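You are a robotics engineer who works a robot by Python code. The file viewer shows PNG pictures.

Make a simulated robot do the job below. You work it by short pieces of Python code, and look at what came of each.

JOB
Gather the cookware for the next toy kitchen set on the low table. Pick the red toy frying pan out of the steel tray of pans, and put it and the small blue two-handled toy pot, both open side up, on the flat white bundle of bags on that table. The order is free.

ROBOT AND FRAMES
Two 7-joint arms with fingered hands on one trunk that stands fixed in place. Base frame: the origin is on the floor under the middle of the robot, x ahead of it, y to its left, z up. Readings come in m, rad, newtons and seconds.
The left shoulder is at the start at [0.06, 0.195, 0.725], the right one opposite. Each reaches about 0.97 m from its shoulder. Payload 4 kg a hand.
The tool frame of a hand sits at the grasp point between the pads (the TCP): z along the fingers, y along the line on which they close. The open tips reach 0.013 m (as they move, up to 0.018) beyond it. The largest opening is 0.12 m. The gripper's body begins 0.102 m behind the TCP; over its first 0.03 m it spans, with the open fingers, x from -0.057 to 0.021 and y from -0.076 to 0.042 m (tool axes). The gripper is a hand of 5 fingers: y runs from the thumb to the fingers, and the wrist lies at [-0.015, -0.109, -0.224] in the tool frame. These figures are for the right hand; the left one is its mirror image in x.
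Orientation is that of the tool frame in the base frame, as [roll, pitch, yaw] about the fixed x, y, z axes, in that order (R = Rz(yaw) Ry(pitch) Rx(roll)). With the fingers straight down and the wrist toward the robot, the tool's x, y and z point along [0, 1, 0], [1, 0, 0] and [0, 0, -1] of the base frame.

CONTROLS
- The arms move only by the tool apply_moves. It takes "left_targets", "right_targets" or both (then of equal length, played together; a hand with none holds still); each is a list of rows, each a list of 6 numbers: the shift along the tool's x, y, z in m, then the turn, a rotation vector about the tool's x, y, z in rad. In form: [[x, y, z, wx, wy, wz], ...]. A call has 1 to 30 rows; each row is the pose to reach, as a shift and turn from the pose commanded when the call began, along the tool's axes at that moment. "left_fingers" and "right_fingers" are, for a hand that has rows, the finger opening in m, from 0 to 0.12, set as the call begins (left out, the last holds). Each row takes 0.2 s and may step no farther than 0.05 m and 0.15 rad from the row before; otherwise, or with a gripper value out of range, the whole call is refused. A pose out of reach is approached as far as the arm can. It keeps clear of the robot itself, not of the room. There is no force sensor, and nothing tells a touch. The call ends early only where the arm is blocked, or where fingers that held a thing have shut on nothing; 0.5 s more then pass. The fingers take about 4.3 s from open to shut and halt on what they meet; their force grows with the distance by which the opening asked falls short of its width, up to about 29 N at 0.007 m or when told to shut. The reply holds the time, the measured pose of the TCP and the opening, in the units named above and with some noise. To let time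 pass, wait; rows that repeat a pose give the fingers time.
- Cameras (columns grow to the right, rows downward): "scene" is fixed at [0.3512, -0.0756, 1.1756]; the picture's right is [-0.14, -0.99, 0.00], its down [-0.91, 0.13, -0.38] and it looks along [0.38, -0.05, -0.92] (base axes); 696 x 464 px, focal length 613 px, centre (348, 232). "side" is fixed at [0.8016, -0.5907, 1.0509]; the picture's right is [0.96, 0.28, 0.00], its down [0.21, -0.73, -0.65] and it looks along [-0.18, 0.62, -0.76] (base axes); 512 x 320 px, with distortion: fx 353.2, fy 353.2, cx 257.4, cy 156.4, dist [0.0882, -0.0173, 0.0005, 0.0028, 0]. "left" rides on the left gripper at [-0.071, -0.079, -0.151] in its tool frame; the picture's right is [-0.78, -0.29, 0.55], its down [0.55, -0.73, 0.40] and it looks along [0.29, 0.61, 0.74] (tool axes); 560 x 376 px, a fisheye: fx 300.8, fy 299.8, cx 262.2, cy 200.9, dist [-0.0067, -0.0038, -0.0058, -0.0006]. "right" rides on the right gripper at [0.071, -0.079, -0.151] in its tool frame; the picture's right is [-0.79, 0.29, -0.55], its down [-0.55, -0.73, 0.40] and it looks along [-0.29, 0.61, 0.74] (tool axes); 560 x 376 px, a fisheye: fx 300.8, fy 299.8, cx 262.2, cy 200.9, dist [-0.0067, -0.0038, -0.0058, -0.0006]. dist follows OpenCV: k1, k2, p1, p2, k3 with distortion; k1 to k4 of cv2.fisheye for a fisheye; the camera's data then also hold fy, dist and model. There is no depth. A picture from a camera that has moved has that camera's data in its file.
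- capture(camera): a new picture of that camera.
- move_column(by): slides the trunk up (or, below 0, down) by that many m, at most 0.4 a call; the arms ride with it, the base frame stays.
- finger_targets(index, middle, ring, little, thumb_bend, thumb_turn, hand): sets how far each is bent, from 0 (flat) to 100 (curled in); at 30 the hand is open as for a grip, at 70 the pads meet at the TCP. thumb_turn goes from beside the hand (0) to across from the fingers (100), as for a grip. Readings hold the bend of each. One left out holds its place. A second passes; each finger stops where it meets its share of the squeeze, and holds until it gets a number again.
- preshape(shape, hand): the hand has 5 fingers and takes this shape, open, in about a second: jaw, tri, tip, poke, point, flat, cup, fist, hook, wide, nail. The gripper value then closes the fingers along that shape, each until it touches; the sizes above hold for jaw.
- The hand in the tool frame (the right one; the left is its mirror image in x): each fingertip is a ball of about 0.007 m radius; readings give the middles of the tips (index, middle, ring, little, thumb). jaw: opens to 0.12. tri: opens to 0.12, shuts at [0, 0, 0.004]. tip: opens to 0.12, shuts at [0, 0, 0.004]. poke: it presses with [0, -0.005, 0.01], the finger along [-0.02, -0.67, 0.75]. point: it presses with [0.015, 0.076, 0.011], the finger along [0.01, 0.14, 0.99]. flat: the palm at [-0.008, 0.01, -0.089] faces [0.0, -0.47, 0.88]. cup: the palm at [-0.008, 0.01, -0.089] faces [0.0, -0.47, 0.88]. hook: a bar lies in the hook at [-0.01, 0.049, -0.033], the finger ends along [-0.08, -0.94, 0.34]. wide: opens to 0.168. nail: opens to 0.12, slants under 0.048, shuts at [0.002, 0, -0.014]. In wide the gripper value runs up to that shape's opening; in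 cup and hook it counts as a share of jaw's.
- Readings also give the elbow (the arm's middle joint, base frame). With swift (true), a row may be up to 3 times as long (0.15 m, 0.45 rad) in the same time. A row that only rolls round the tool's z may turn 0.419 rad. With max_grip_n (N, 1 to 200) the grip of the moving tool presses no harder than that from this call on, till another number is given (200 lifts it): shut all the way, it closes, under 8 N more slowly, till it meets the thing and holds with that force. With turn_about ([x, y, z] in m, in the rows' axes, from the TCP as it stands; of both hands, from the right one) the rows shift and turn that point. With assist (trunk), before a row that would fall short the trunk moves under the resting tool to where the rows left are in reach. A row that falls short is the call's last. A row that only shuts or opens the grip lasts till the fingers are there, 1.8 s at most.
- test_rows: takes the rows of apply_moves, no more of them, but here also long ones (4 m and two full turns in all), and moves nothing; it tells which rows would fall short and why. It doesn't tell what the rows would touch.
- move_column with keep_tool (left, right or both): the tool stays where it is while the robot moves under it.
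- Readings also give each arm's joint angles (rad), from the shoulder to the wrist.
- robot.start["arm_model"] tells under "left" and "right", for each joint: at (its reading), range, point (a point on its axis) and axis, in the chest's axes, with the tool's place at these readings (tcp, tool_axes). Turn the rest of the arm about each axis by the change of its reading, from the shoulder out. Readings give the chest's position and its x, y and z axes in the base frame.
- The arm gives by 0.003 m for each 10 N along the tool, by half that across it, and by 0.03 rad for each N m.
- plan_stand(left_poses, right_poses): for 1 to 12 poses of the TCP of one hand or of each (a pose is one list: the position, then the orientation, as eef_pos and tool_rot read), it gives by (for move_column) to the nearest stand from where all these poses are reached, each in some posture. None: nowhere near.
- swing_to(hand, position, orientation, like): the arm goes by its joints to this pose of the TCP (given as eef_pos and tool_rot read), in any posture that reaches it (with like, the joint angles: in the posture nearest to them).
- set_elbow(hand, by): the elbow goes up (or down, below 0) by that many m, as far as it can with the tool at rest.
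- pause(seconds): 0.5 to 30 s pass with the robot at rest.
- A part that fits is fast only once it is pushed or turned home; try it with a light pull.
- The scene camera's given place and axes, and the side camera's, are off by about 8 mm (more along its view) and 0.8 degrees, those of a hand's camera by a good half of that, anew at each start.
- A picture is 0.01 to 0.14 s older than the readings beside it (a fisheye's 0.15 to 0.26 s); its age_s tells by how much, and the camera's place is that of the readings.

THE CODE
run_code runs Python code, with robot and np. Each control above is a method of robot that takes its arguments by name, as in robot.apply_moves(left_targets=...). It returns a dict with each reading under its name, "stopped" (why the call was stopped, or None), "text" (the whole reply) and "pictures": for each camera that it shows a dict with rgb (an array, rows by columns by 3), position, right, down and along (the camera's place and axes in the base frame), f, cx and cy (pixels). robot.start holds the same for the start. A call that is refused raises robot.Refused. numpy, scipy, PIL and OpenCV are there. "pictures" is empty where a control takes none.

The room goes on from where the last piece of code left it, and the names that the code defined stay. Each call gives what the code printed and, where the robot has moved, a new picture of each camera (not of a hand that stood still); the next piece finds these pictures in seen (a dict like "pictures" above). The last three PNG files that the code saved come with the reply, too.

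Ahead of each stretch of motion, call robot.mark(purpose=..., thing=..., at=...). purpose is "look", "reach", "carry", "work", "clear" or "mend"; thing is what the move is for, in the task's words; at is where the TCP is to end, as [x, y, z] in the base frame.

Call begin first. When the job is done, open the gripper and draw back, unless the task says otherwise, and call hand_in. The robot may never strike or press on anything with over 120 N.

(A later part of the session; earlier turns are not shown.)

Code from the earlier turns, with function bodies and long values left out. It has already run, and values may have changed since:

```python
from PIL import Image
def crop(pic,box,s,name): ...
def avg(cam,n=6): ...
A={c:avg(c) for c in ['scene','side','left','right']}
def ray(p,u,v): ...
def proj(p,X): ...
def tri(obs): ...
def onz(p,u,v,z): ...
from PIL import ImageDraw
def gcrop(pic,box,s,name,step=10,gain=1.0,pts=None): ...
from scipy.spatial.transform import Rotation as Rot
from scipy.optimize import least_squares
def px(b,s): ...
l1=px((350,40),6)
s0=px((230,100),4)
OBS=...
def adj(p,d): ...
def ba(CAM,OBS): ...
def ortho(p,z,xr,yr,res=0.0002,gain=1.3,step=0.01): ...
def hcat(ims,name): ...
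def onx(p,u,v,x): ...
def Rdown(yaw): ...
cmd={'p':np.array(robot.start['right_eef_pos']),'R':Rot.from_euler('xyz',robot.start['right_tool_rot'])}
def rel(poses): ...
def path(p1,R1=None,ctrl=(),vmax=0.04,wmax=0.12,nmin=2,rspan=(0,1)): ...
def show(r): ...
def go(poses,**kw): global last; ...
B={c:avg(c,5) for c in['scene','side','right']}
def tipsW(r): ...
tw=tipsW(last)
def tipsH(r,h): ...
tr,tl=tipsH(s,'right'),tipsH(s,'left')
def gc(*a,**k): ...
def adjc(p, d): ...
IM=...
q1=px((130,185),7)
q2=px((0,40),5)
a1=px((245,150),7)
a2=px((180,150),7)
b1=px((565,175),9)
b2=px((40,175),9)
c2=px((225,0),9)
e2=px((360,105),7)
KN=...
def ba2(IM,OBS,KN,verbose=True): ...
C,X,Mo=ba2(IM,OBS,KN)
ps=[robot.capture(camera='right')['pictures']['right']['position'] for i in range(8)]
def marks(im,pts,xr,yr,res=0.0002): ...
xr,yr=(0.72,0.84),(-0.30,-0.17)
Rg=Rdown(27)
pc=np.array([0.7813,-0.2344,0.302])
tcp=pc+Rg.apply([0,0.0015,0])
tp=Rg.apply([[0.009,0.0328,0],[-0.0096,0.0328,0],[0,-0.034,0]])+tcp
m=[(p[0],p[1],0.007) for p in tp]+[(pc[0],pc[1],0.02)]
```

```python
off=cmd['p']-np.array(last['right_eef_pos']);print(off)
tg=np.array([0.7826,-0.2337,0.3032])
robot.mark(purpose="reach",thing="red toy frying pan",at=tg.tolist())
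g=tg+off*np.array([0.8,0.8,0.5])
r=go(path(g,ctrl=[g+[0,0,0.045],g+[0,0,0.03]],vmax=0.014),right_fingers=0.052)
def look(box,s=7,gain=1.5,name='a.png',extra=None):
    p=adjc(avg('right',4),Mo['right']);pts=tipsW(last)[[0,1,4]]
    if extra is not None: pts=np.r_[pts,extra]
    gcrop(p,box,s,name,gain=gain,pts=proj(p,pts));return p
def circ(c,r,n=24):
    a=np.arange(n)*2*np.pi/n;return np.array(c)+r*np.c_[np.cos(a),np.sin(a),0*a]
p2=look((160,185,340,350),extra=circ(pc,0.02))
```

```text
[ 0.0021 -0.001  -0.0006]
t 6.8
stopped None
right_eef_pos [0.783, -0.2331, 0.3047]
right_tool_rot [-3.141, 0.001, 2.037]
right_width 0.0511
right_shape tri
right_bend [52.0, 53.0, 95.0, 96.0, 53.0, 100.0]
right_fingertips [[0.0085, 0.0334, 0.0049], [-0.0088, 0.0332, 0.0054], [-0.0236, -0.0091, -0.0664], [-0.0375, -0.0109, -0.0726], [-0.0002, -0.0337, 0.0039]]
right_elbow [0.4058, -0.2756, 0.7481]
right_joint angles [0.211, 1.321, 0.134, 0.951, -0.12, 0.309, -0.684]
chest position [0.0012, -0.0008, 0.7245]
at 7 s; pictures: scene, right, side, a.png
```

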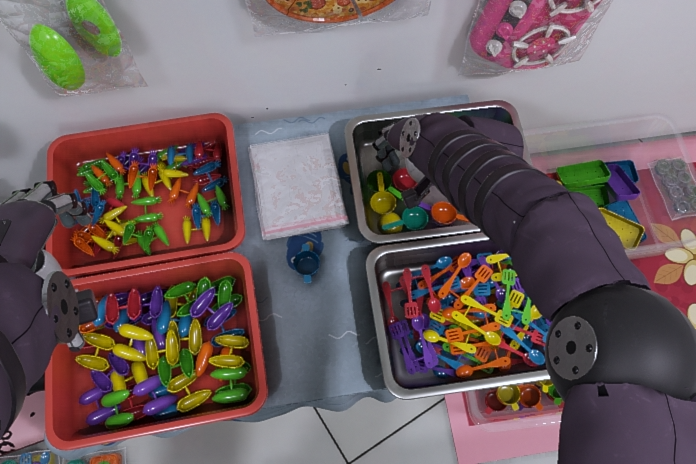

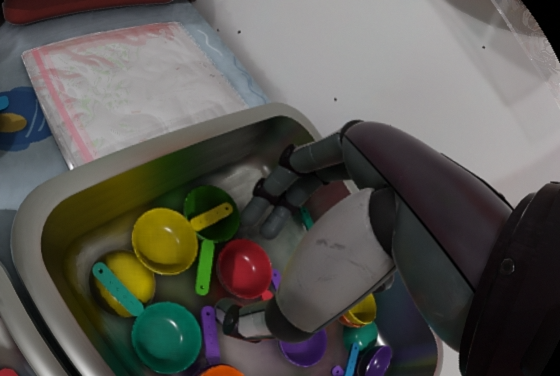

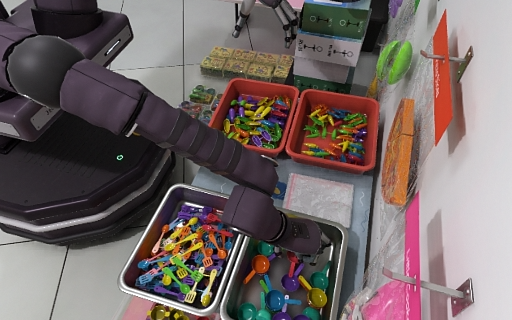

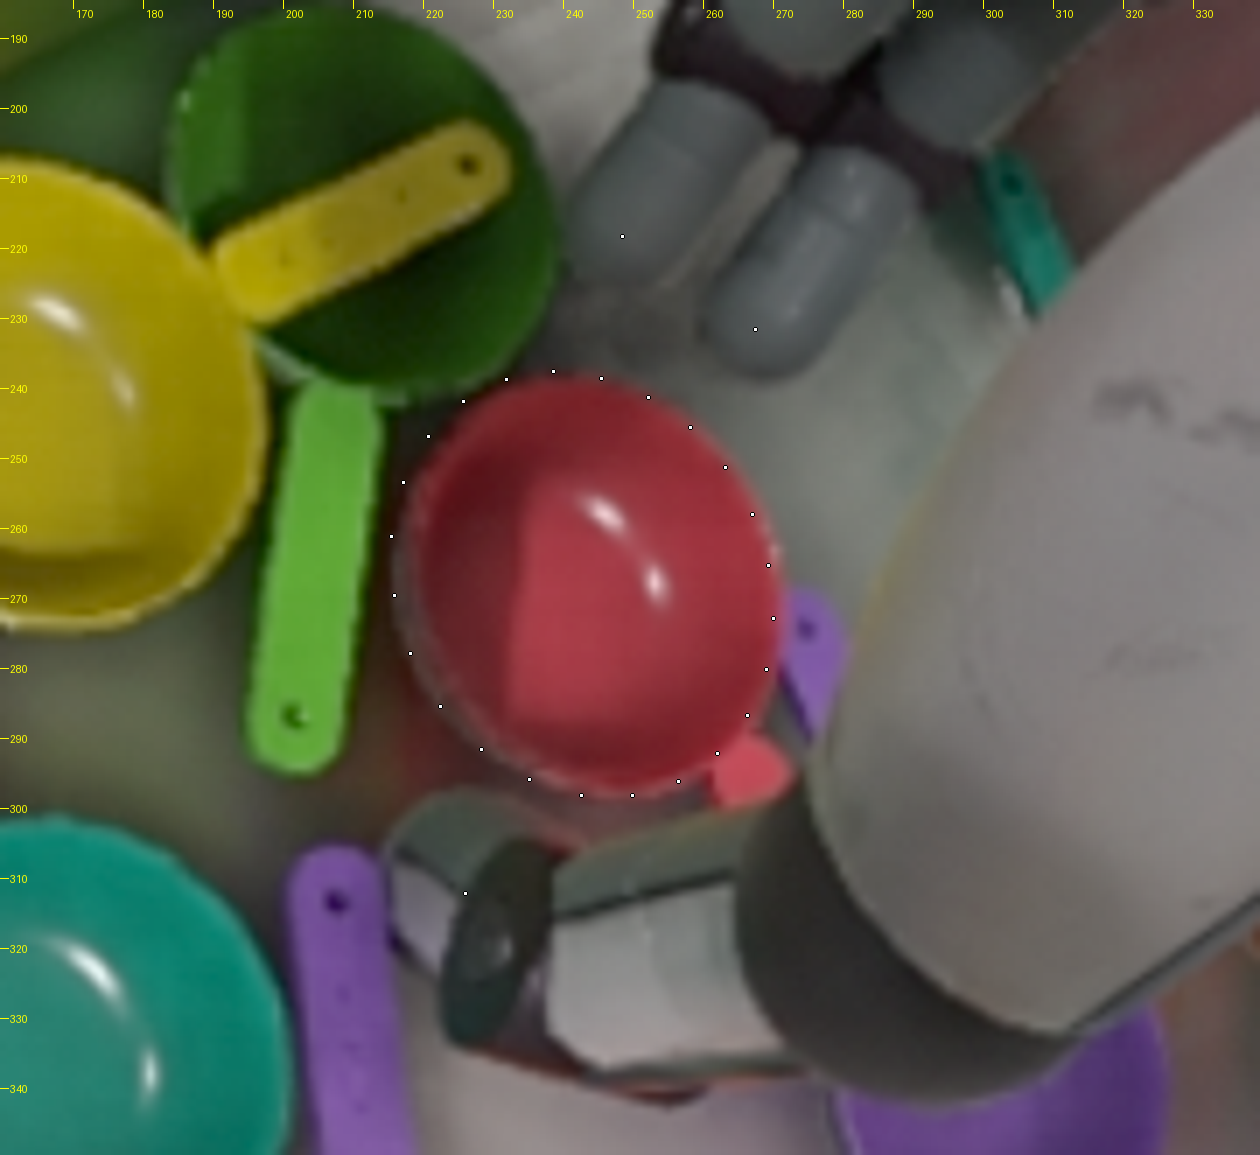

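```python
IM['r2']=(avg('right',3),'right');q3=px((160,185),7)
for n,uv in dict(yeltip=q3(468,165),grntip=q3(293,715),pur2tip=q3(337,901),pur1tip=q3(806,628),redc=q3(597,585),tealtip=q3(1014,180)).items(): OBS[n]['r2']=uv
t2=tipsW(last)
KN+=[('r2',t2[0],q3(625,227)),('r2',t2[1],q3(766,321)),('r2',t2[4],q3(468,876))]
C,X,Mo=ba2(IM,OBS,KN);print(t2)
```

```text
scene [-0.0012 -0.0063  0.0026 -0.0112  0.0068  0.0085]
side [-0.0014  0.0007 -0.0084 -0.003  -0.0028  0.0069]
left [-0.0012  0.0011 -0.0012 -0.0037  0.0138  0.0002]
right [ 0.0045  0.0027 -0.0075 -0.004   0.0084  0.0029]
potfar [ 0.6893 -0.0639  0.3055] {'scene': [0.3, 0.1], 'left': [-0.2, -0.2], 'side': [-0.0, 0.6], 'right': [-0.2, 0.2], 'r1': [-0.2, -0.6]}
potnear [ 0.6397 -0.06    0.3042] {'scene': [0.0, 0.2], 'left': [-0.0, -0.0], 'side': [-0.0, 0.1], 'right': [0.1, -0.2]}
FL [0.8879 0.0052 0.2885] {'scene': [-0.1, 0.0], 'left': [0.2, 0.2], 'side': [-0.1, -0.1], 'right': [-0.2, -0.4], 'r1': [0.7, 0.5]}
FR [ 0.8914 -0.1268  0.2897] {'scene': [-0.2, -0.4], 'left': [0.1, -0.1], 'side': [-0.2, 0.1], 'r1': [-0.5, 0.2]}
NR [ 0.7252 -0.1352  0.2901] {'scene': [-0.1, -0.2], 'left': [0.1, 0.1]}
NL [7.191e-01 1.000e-04 2.872e-01] {'scene': [0.2, -0.3], 'left': [0.1, 0.1], 'side': [0.3, 0.1], 'right': [-0.4, 0.2], 'r1': [-0.1, -0.3]}
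redtip [ 0.7806 -0.2856  0.3024] {'scene': [-0.0, 0.4], 'left': [-0.5, -0.7], 'side': [-0.3, 0.3], 'right': [-0.3, 0.0]}
yeltip [ 0.796  -0.1965  0.3019] {'scene': [0.4, -0.1], 'left': [0.1, 0.4], 'side': [-0.1, 0.1], 'right': [-0.2, -0.1], 'r1': [0.5, -0.0], 'r2': [-0.3, -0.4]}
grntip [ 0.7487 -0.2277  0.301 ] {'scene': [-0.3, -0.3], 'left': [-0.2, -0.3], 'side': [0.3, -0.2], 'right': [0.2, 0.2], 'r1': [-0.2, 0.2], 'r2': [-0.3, 0.5]}
pur2tip [ 0.742  -0.2418  0.302 ] {'scene': [-0.0, 0.3], 'left': [0.2, 0.0], 'side': [-0.2, -0.0], 'right': [0.2, 0.1], 'r1': [-0.2, -0.4], 'r2': [0.4, -0.2]}
yel2tip [ 0.8032 -0.2869  0.3116] {'scene': [0.0, 0.5], 'left': [0.1, -0.1], 'side': [0.3, 0.1], 'right': [0.1, -0.3]}
tealtip [ 0.8584 -0.2314  0.3016] {'scene': [-0.0, 0.0], 'left': [0.2, 0.2], 'side': [0.2, -0.3], 'right': [0.4, 0.2], 'r2': [-0.1, -0.1]}
pur1tip [ 0.8002 -0.253   0.2973] {'scene': [-0.0, -0.0], 'side': [0.0, -0.1], 'right': [0.3, -0.1], 'r1': [-0.2, -0.0], 'r2': [-0.2, 0.1]}
redc [ 0.781 -0.235  0.302] {'scene': [0.2, -0.1], 'left': [0.2, 0.7], 'side': [-0.2, -0.2], 'right': [0.2, 0.3], 'r1': [0.4, 0.1], 'r2': [0.1, -0.8]}
orc [ 0.7125 -0.2817  0.3084] {'scene': [-0.0, 0.2], 'left': [-0.1, -0.1], 'side': [-0.1, 0.1], 'right': [0.1, -0.1]}
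fin2 [ 0.8247 -0.1475  0.2838] {'left': [-0.2, -0.1], 'scene': [0.1, 0.2]}
wall [ 0.947  -0.0309  0.301 ] {'scene': [-0.2, -0.2], 'left': [0.3, -0.0], 'right': [-0.0, 0.0], 'r1': [-0.1, 0.1]}
[('right', [0.2, -0.1]), ('right', [-1.0, -0.9]), ('right', [0.8, -1.2]), ('left', [-0.6, -0.3]), ('left', [0.4, 0.7]), ('left', [-0.3, -0.3]), ('scene', [-0.0, -1.3]), ('scene', [-0.8, -0.0]), ('scene', [-0.1, -0.3]), ('scene', [-0.2, 0.3]), ('side', [0.8, -0.7]), ('side', [-0.5, -1.0]), ('r1', [-0.6, 0.9]), ('r1', [-0.5, 1.5]), ('r1', [0.6, -0.2]), ('scene', [0.2, 0.0]), ('scene', [0.8, -0.2]), ('r2', [0.2, 0.4]), ('r2', [-1.0, 0.3]), ('r2', [0.4, 1.2])]
[[ 0.80901447 -0.21049957  0.29977171]
 [ 0.81661209 -0.22604381  0.29928913]
 [ 0.7854846  -0.25819485  0.37112895]
 [ 0.79012521 -0.27141336  0.37734391]
 [ 0.75298601 -0.24843125  0.30082018]]
at 7 s; pictures: none, as the robot has not moved
```

```python
g=cmd['p']+[-0.001,-0.001,-0.0027]
r=go([(g,cmd['R'])]*7,right_fingers=0.0,max_grip_n=4)
p2=look((160,185,340,350),extra=circ(X['redc'],0.02))
```

```text
t 8.4
stopped None
right_eef_pos [0.7814, -0.2326, 0.3022]
right_tool_rot [-3.141, 0.001, 2.037]
right_width 0.0318
right_shape tri
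right_bend [62.0, 61.0, 98.0, 99.0, 58.0, 100.0]
right_fingertips [[0.0095, 0.0186, 0.0049], [-0.0092, 0.0194, 0.0055], [-0.0239, -0.0093, -0.0719], [-0.0363, -0.0097, -0.0779], [0.0011, -0.0288, 0.0043]]
right_elbow [0.4029, -0.2791, 0.7482]
right_joint angles [0.216, 1.323, 0.138, 0.953, -0.12, 0.305, -0.688]
chest position [0.0012, -0.0008, 0.7245]
at 8 s; pictures: scene, right, side, a.png
```

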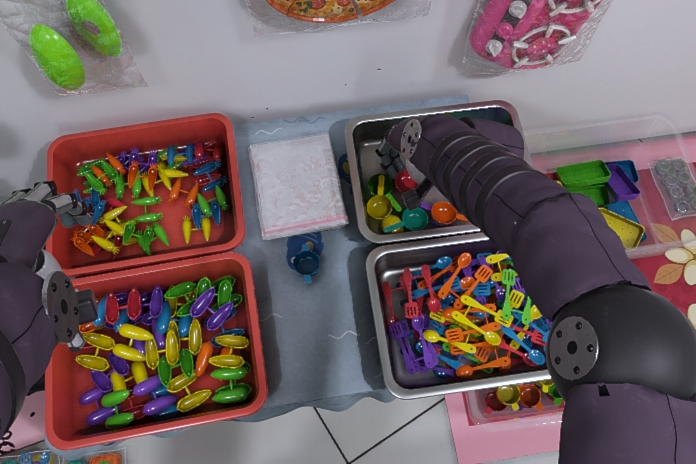

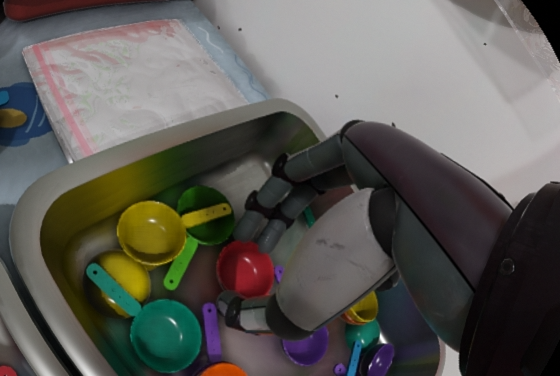

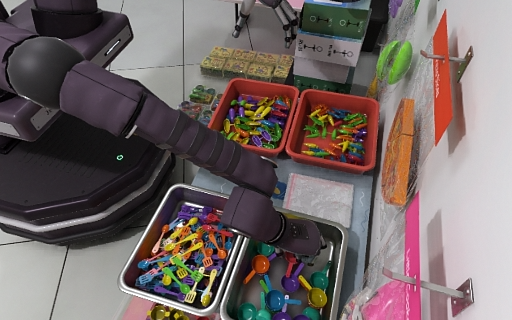

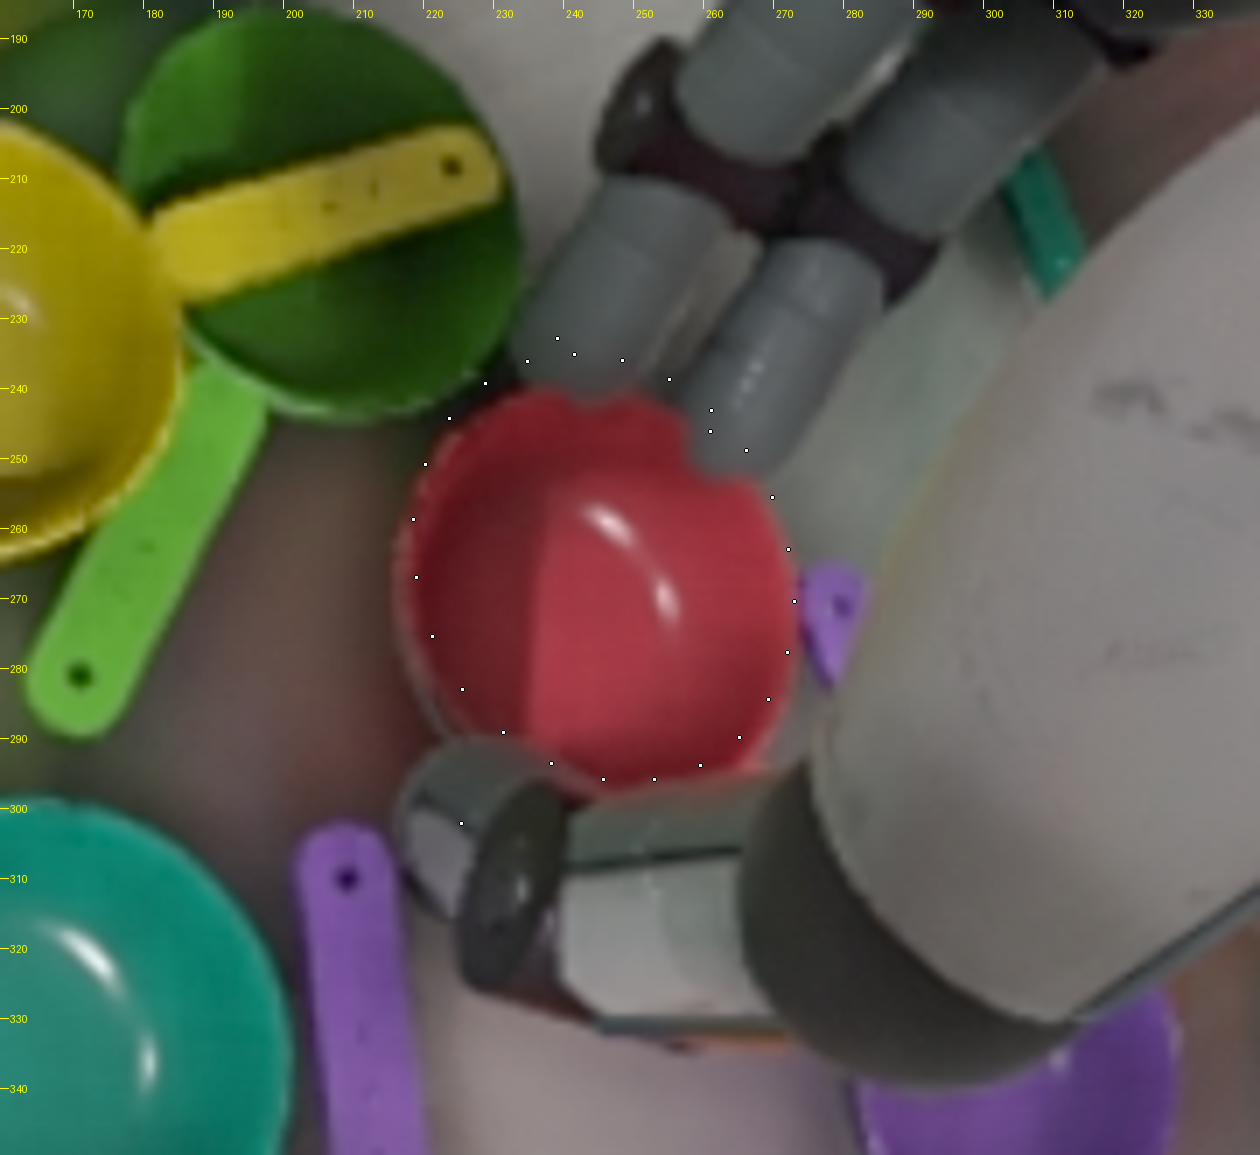

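```python
xr,yr=(0.71,0.84),(-0.28,-0.15)
m=[(p[0],p[1],0.007) for p in tipsW(last)[[0,1,4]]]
hcat([ortho(C['r2'],0.302,xr,yr),marks(ortho(p2,0.302,xr,yr),m,xr,yr)],'a.png')
```

```text
at 8 s; pictures: a.png
```

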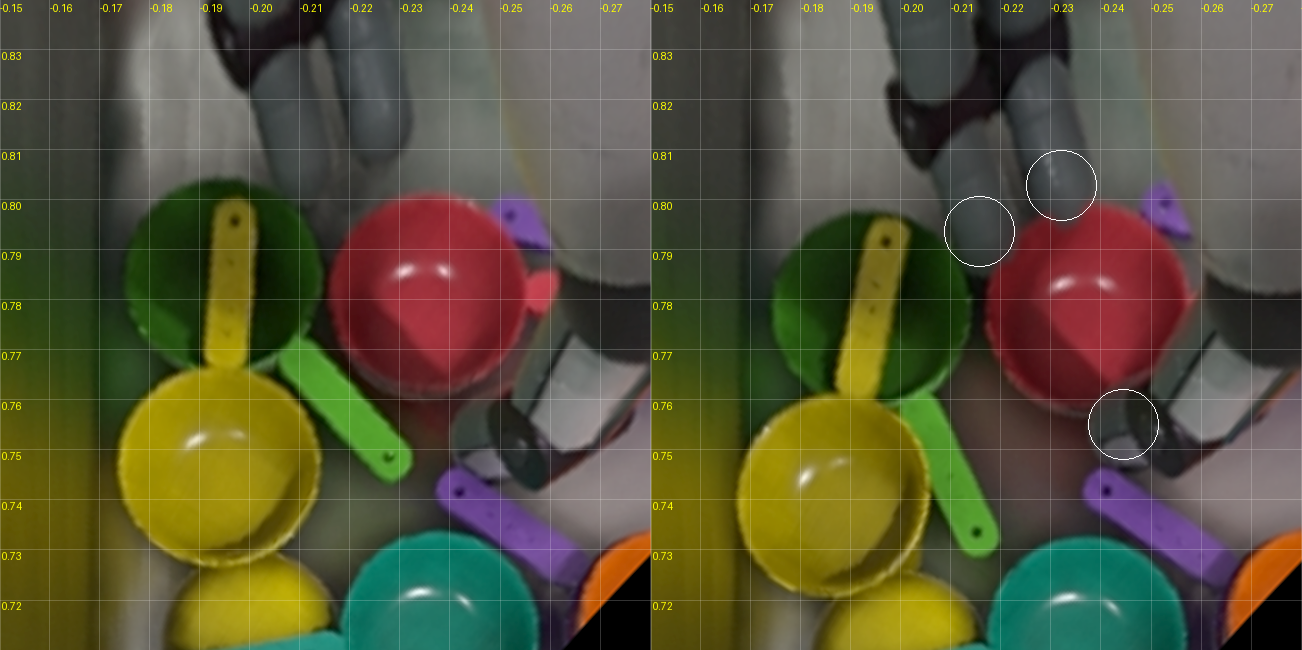

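```python
grasp=last
robot.mark(purpose="carry",thing="red toy frying pan",at=[0.835,-0.05,0.305])
p0=cmd['p'].copy()
rows=[[0.0008,-0.0012,0.002],[0.0014,-0.002,0.006],[0.002,-0.0025,0.013],[0.002,-0.0025,0.024],[0.002,-0.002,0.04],[0.003,0,0.057],[0.004,0.004,0.071],[0.005,0.008,0.078]]
r=go([(p0+d,cmd['R']) for d in rows])
p3=look((160,185,340,350))
```

```text
t 10.4
stopped None
right_eef_pos [0.7863, -0.2265, 0.3777]
right_tool_rot [-3.141, 0.001, 2.037]
right_width 0.0219
right_shape tri
right_bend [65.0, 64.0, 100.0, 100.0, 60.0, 100.0]
right_fingertips [[0.009, 0.0141, 0.0044], [-0.0091, 0.0161, 0.0036], [-0.0244, -0.0084, -0.0745], [-0.0373, -0.0082, -0.0813], [-0.0006, -0.0237, 0.0043]]
right_elbow [0.3932, -0.2732, 0.807]
right_joint angles [0.148, 1.166, 0.093, 1.063, -0.096, 0.347, -0.625]
chest position [0.0012, -0.0008, 0.7245]
at 10 s; pictures: scene, right, side, a.png
```

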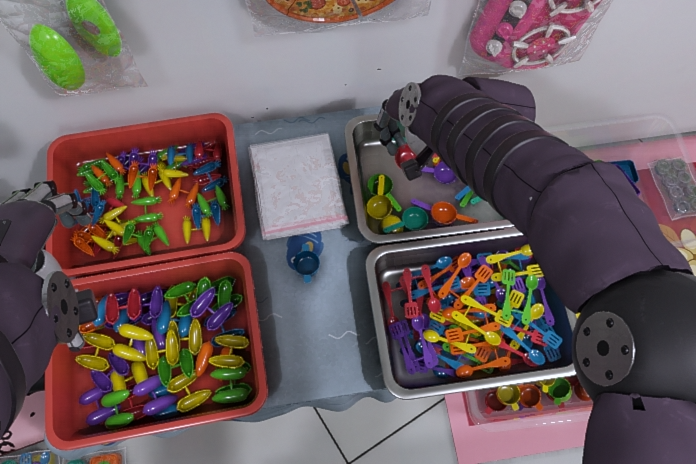

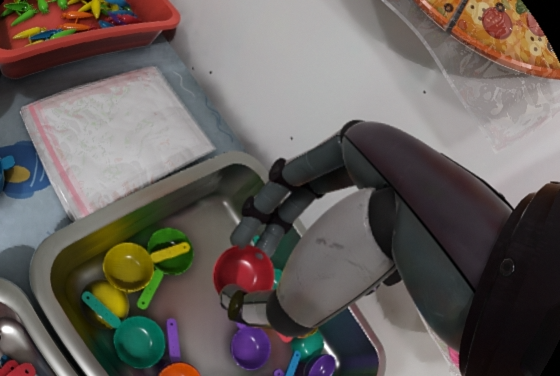

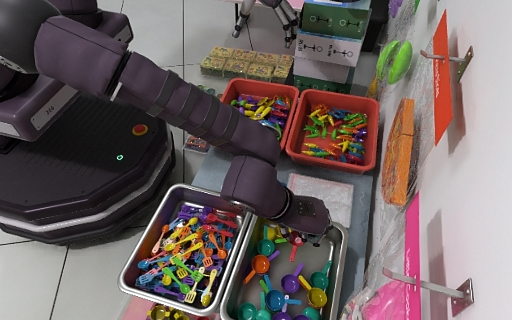

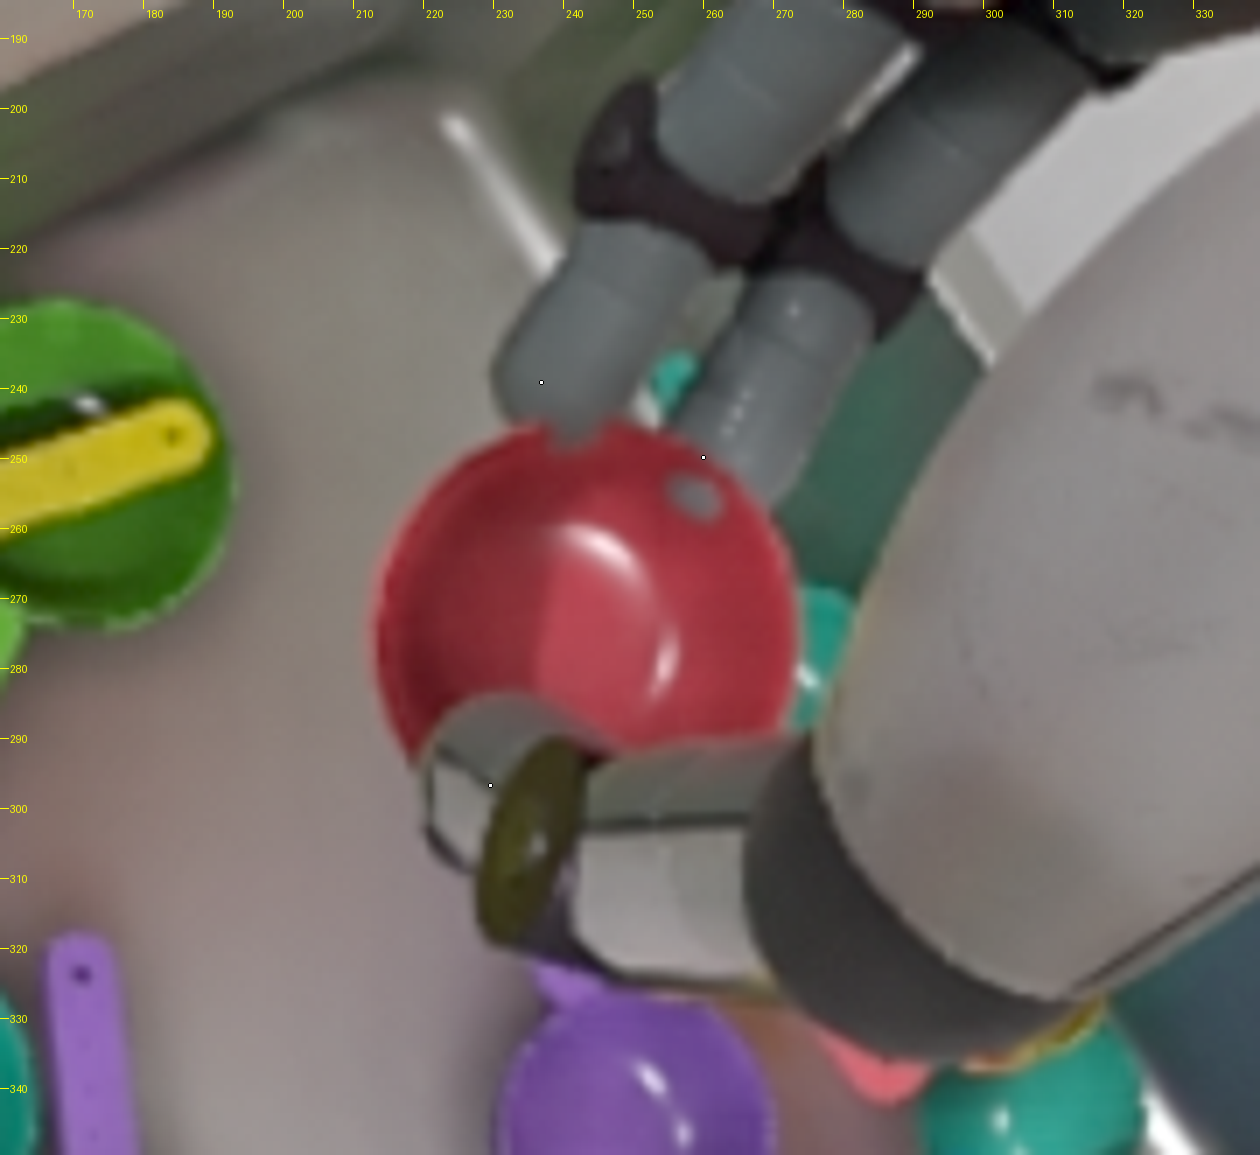

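```python
D={'scene':dict(C['scene'],rgb=avg('scene',5)['rgb']),'side':dict(C['side'],rgb=avg('side',5)['rgb']),'right':p3}
tw3=tipsW(last)[[0,1,4]]
hcat([gc(D['side'],(270,215,325,270),12,gain=1.8,pts=proj(D['side'],tw3)),gc(D['scene'],(378,125,448,185),11,gain=1.8,pts=proj(D['scene'],tw3))],'a.png')
gcrop(p3,(195,225,305,350),9,'b.png',gain=1.5)
print(tw3)
```

```text
[[ 0.79484943 -0.21212766  0.37328265]
 [ 0.80477197 -0.22739612  0.37409956]
 [ 0.76539859 -0.23769405  0.37341465]]
at 10 s; pictures: a.png, b.png
```

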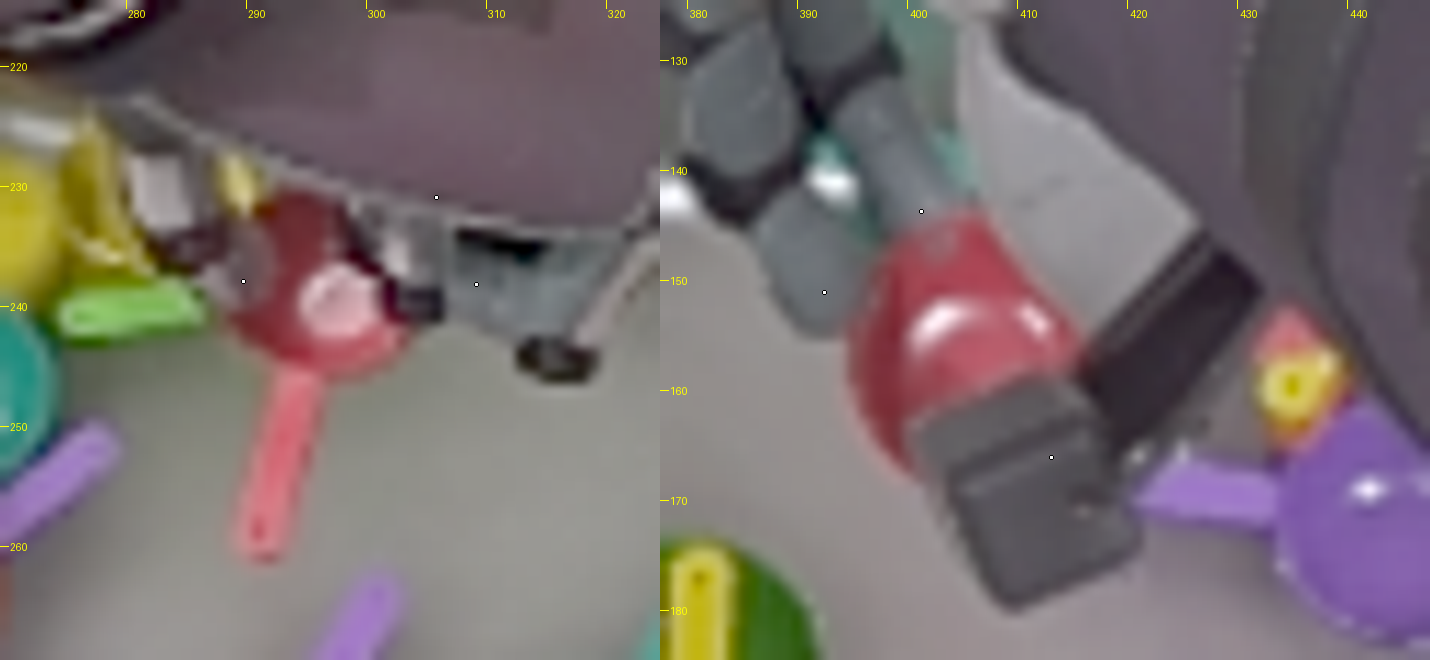

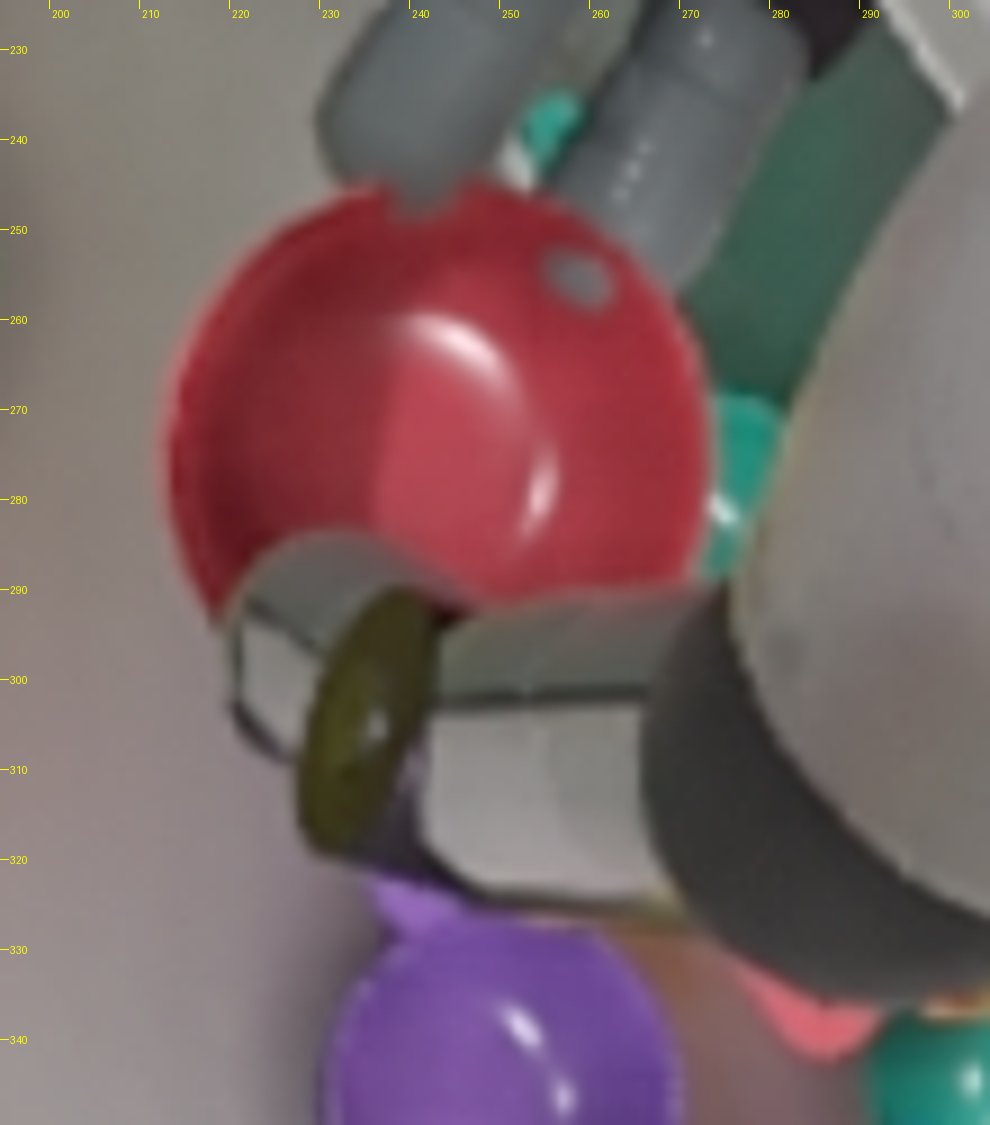

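```python
def fitpan(rim,hole,c0,rv0,r=0.0198):
    # pan frame: origin rim centre, z open side, handle along -y
    def f(x):
        R=Rot.from_rotvec(x[3:]);P_=R.apply(circ([0,0,0],r,360))+x[:3];res=[]
        for p,uvs in rim:
            U=proj(p,P_)
            for uv in uvs:
                d=np.linalg.norm(U-uv,axis=1);i=d.argmin();t=U[(i+1)%360]-U[i-1];t/=np.linalg.norm(t);e=np.array(uv)-U[i];res.append(t[0]*e[1]-t[1]*e[0])
        for p,uv,w in hole: res+=list(w*(proj(p,R.apply([0,-0.0505,0])+x[:3])[0]-uv))
        return np.array(res)
    s=least_squares(f,np.r_[c0,rv0],x_scale=[.001]*3+[.05]*3,loss='soft_l1')
    R=Rot.from_rotvec(s.x[3:]);print('c',s.x[:3].round(4),'n',R.apply([0,0,1]).round(3),'tilt',np.degrees(np.arccos(R.apply([0,0,1])[2])).round(1),'handle',R.apply([0,-1,0]).round(3),'rms',np.sqrt(np.mean(s.fun**2)).round(2))
    return s.x[:3],R
u1=px((195,225),9);u2=px((378,125),11);u3=px((270,215),12)
rim=[(p3,[u1(*a) for a in[(165,450),(175,375),(205,305),(260,235),(340,190),(490,185),(570,212),(640,262),(690,335),(715,420),(712,500),(692,575),(175,535),(210,618)]]),
(D['scene'],[u2(a-660,b) for a,b in[(846,365),(853,320),(875,270),(905,228),(965,205),(853,410),(880,455),(910,480)]]),
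(D['side'],[u3(*a) for a in[(232,325),(265,355),(350,380),(395,355),(410,330),(265,198),(305,190)]])]
hole=[(D['side'],u3(257,530),1),(p3,u1(815,1010),0.5)]
for rv in([0,-0.6,0],[0,-0.2,0],[-.3,-.9,0]): cp,Rp=fitpan(rim,hole,[0.783,-0.228,0.373],rv)
```

```text
c [ 0.7811 -0.2328  0.3763] n [-0.384  0.02   0.923] tilt 22.6 handle [-0.065 -0.998 -0.006] rms 0.43
c [ 0.7811 -0.2328  0.3763] n [-0.384  0.02   0.923] tilt 22.6 handle [-0.065 -0.998 -0.006] rms 0.43
c [ 0.7811 -0.2328  0.3763] n [-0.384  0.02   0.923] tilt 22.6 handle [-0.065 -0.998 -0.006] rms 0.43
at 10 s; pictures: none, as the robot has not moved
```

```python
for d in(0.008,0.011,0.014,0.017): print(d,proj(D['side'],cp-d*Rp.apply([0,0,1]))[0]-u3(340,300))
xr,yr=(0.66,0.76),(-0.14,0.01)
ims=[]
for z in(0.283,0.289):
    ims.append([ortho(C[c],z,xr,yr,res=0.0004) for c in('scene','side','left','r1')])
o=Image.new('RGB',(ims[0][0].width*4,ims[0][0].height*2))
for i in range(2):
    for j in range(4): o.paste(ims[i][j],(j*ims[0][0].width,i*ims[0][0].height))
o.save('a.png')
Rm=Rot.from_euler('xyz',last['right_tool_rot']);pm=np.array(last['right_eef_pos'])
c_t=Rm.inv().apply(cp-pm);R_t=Rm.inv()*Rp;print(c_t, cmd['p']-pm)
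Rpl=Rot.from_euler('z',4,degrees=True)*Rot.from_euler('y',14,degrees=True)*cmd['R']
ctr=np.array([0.762,-0.05,0.304]);tp_=ctr-Rpl.apply(c_t);print(tp_,(Rpl*R_t).apply([0,0,1]))
print(robot.test_rows(right_targets=rel([(tp_+[0,0,0.07],Rpl),(tp_+[0,0,0.02],Rpl),(tp_,Rpl)]))['text'])
```

```text
0.008 [ 1.03967319 -0.28680733]
0.011 [1.46631937 0.49662081]
0.014 [1.89102161 1.27646639]
0.017 [2.31379423 2.0527559 ]
[-0.00327028 -0.00741629  0.00144401] [ 0.00198 -0.001    0.0005 ]
[ 0.76686936 -0.0433634   0.30416168] [-0.15017274  0.00649794  0.98863842]
every row is in reach
right fingertips at the last pose, as now bent (base frame): [[0.771, -0.027, 0.298], [0.782, -0.041, 0.297], [0.788, -0.065, 0.377], [0.796, -0.076, 0.381], [0.744, -0.054, 0.306]]
at 10 s; pictures: scene, side, a.png
```

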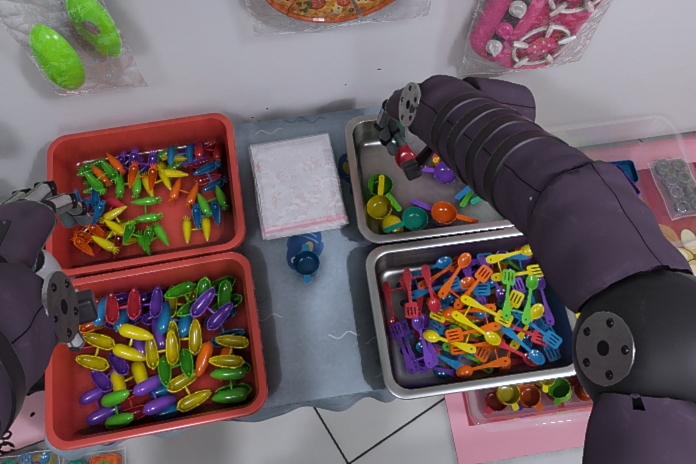

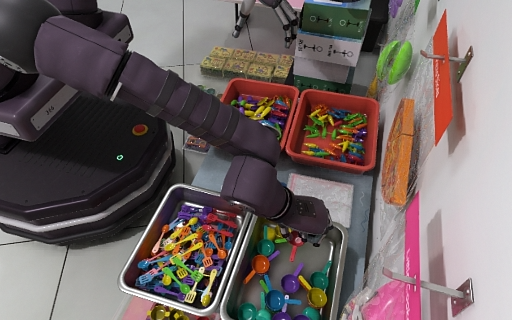

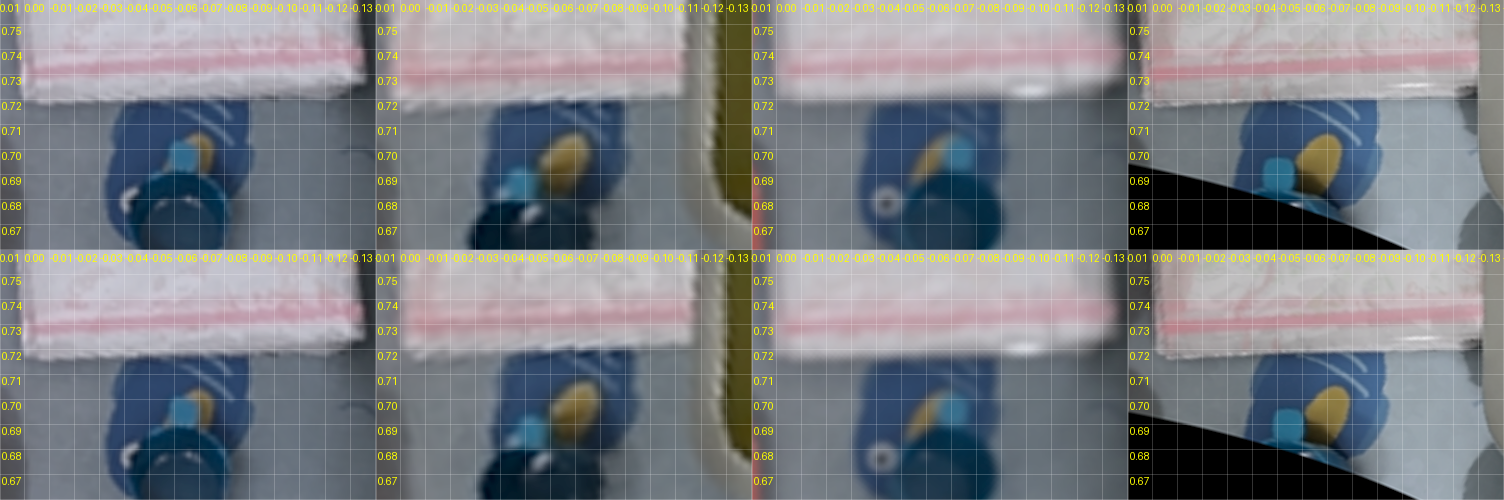

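```python
Rpl=Rot.from_euler('z',4,degrees=True)*Rot.from_euler('y',10,degrees=True)*cmd['R']
ctr=np.array([0.765,-0.052,0.306]);tp_=ctr-Rpl.apply(c_t)
robot.mark(purpose="carry",thing="red toy frying pan",at=tp_.round(3).tolist())
g=tp_+[0.002,-0.001,0.018]
ps=path(g,Rpl,ctrl=[[0.782,-0.13,0.405],[g[0],g[1],0.405]],vmax=0.028)
print(np.array([p for p,_ in ps]).round(3))
r=go(ps)
p4=look((195,225,305,350),9)
```

```text
[[ 0.788 -0.223  0.379]
 [ 0.787 -0.211  0.382]
 [ 0.786 -0.194  0.387]
 [ 0.784 -0.171  0.391]
 [ 0.782 -0.145  0.394]
 [ 0.779 -0.117  0.394]
 [ 0.777 -0.09   0.389]
 [ 0.774 -0.067  0.377]
 [ 0.773 -0.053  0.359]
 [ 0.772 -0.048  0.341]
 [ 0.772 -0.046  0.329]
 [ 0.772 -0.046  0.325]]
t: 13.2
left_eef_pos: [0.5884, 0.1692, 0.5766]
left_tool_rot: [-3.14, 0.0, 1.572]
left_width: 0.1197
left_shape: jaw
left_bend: [30.0, 30.0, 30.0, 30.0, 30.0, 97.0]
left_fingertips: [[-0.0063, 0.0665, 0.0045], [0.0109, 0.0664, 0.0051], [0.0277, 0.0681, 0.0], [0.043, 0.0687, -0.0181], [0.0007, -0.0668, 0.002]]
left_joint angles: [-0.979, 0.637, -0.913, 2.044, 0.236, 0.099, -0.026]
left_elbow: [0.2137, 0.1241, 1.0395]
right_eef_pos: [0.7694, -0.044, 0.3278]
right_tool_rot: [-2.986, -0.08, 2.104]
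right_width: 0.0
right_shape: tri
right_bend: [70.0, 71.0, 95.0, 96.0, 69.0, 100.0]
right_fingertips: [[0.0094, 0.0035, 0.0046], [-0.0092, 0.004, 0.004], [-0.0245, -0.0101, -0.0658], [-0.0371, -0.0094, -0.0741], [0.0003, -0.0104, 0.0041]]
right_joint angles: [-0.131, 1.452, 0.01, 0.791, -0.155, 0.529, -0.333]
right_elbow: [0.4107, -0.1563, 0.7417]
right joints allow a turn about the tool's z of: [1.222, -0.349]
trunk travel left (down, up): [-0.147, 0.443]
chest position: [0.0012, -0.0004, 0.7245]
chest axes: [[1.0, 0.0, -0.0026], [0.0, 1.0, -0.0001], [0.0026, 0.0001, 1.0]]
stopped in row 12 (right hand): the held thing left the tool; the commanded pose is now the measured one
t 13.2
stopped stopped in row 12 (right hand): the held thing left the tool; the commanded pose is now the measured one
right_eef_pos [0.7694, -0.044, 0.3278]
right_tool_rot [-2.986, -0.08, 2.104]
right_width 0.0
right_shape tri
right_bend [70.0, 71.0, 95.0, 96.0, 69.0, 100.0]
right_fingertips [[0.0094, 0.0035, 0.0046], [-0.0092, 0.004, 0.004], [-0.0245, -0.0101, -0.0658], [-0.0371, -0.0094, -0.0741], [0.0003, -0.0104, 0.0041]]
right_elbow [0.4107, -0.1563, 0.7417]
right_joint angles [-0.131, 1.452, 0.01, 0.791, -0.155, 0.529, -0.333]
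chest position [0.0012, -0.0004, 0.7245]
at 13 s; pictures: scene, right, side, a.png
```

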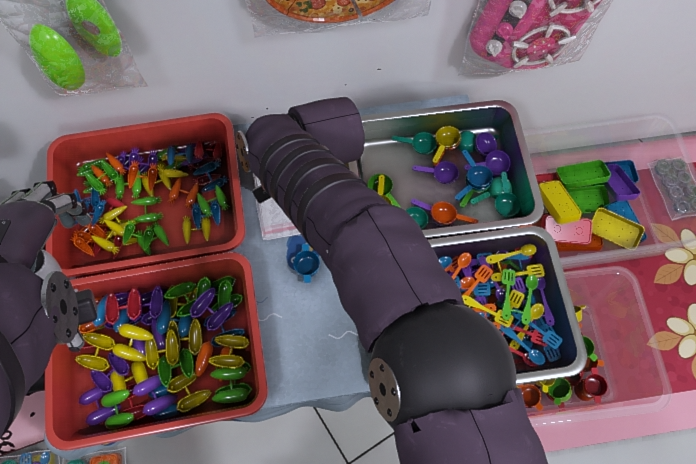

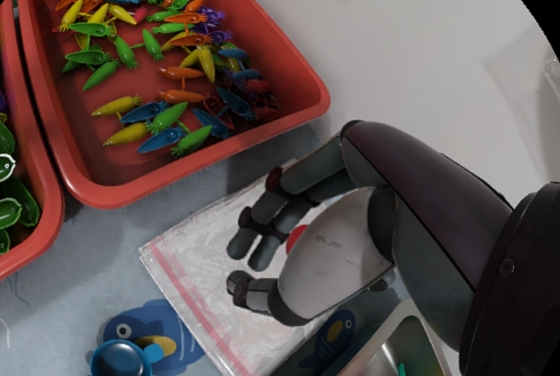

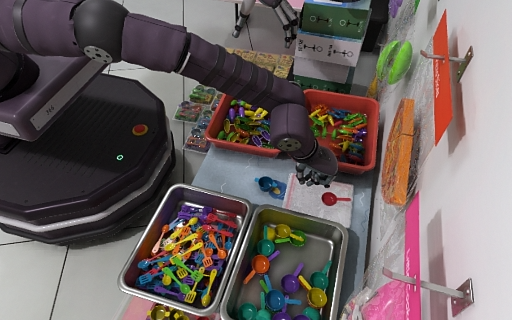

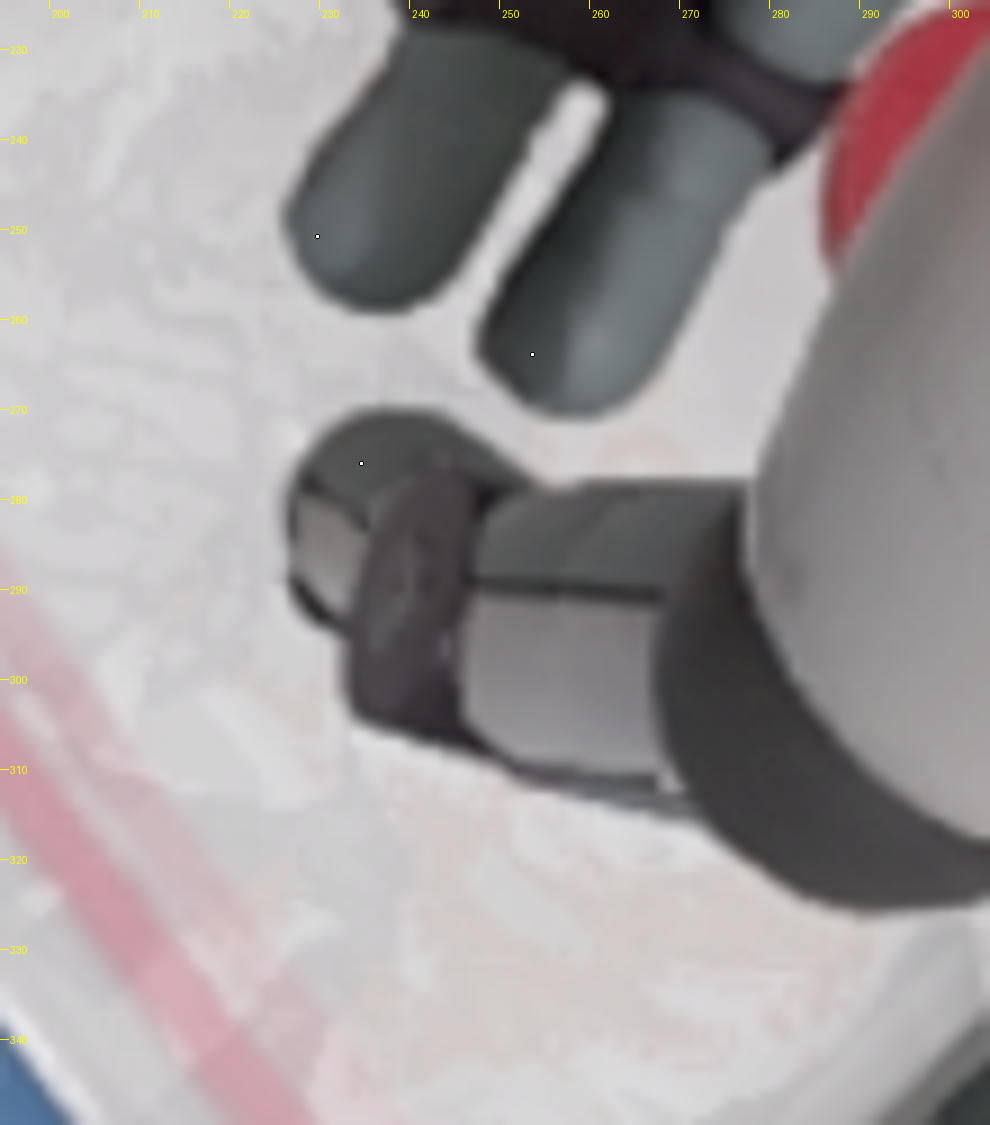

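```python
E={'scene':dict(C['scene'],rgb=avg('scene',5)['rgb']),'side':dict(C['side'],rgb=avg('side',8)['rgb']),'left':adjc(avg('left',8),Mo['left']),'right':p4}
gcrop(E['side'],(290,165,365,230),16,'a.png',gain=1.3)
gcrop(E['left'],(350,40,510,200),7,'b.png',gain=1.3)
gcrop(E['right'],(70,150,420,376),4,'c.png',gain=1.3)
```

```text
at 13 s; pictures: a.png, b.png, c.png
```

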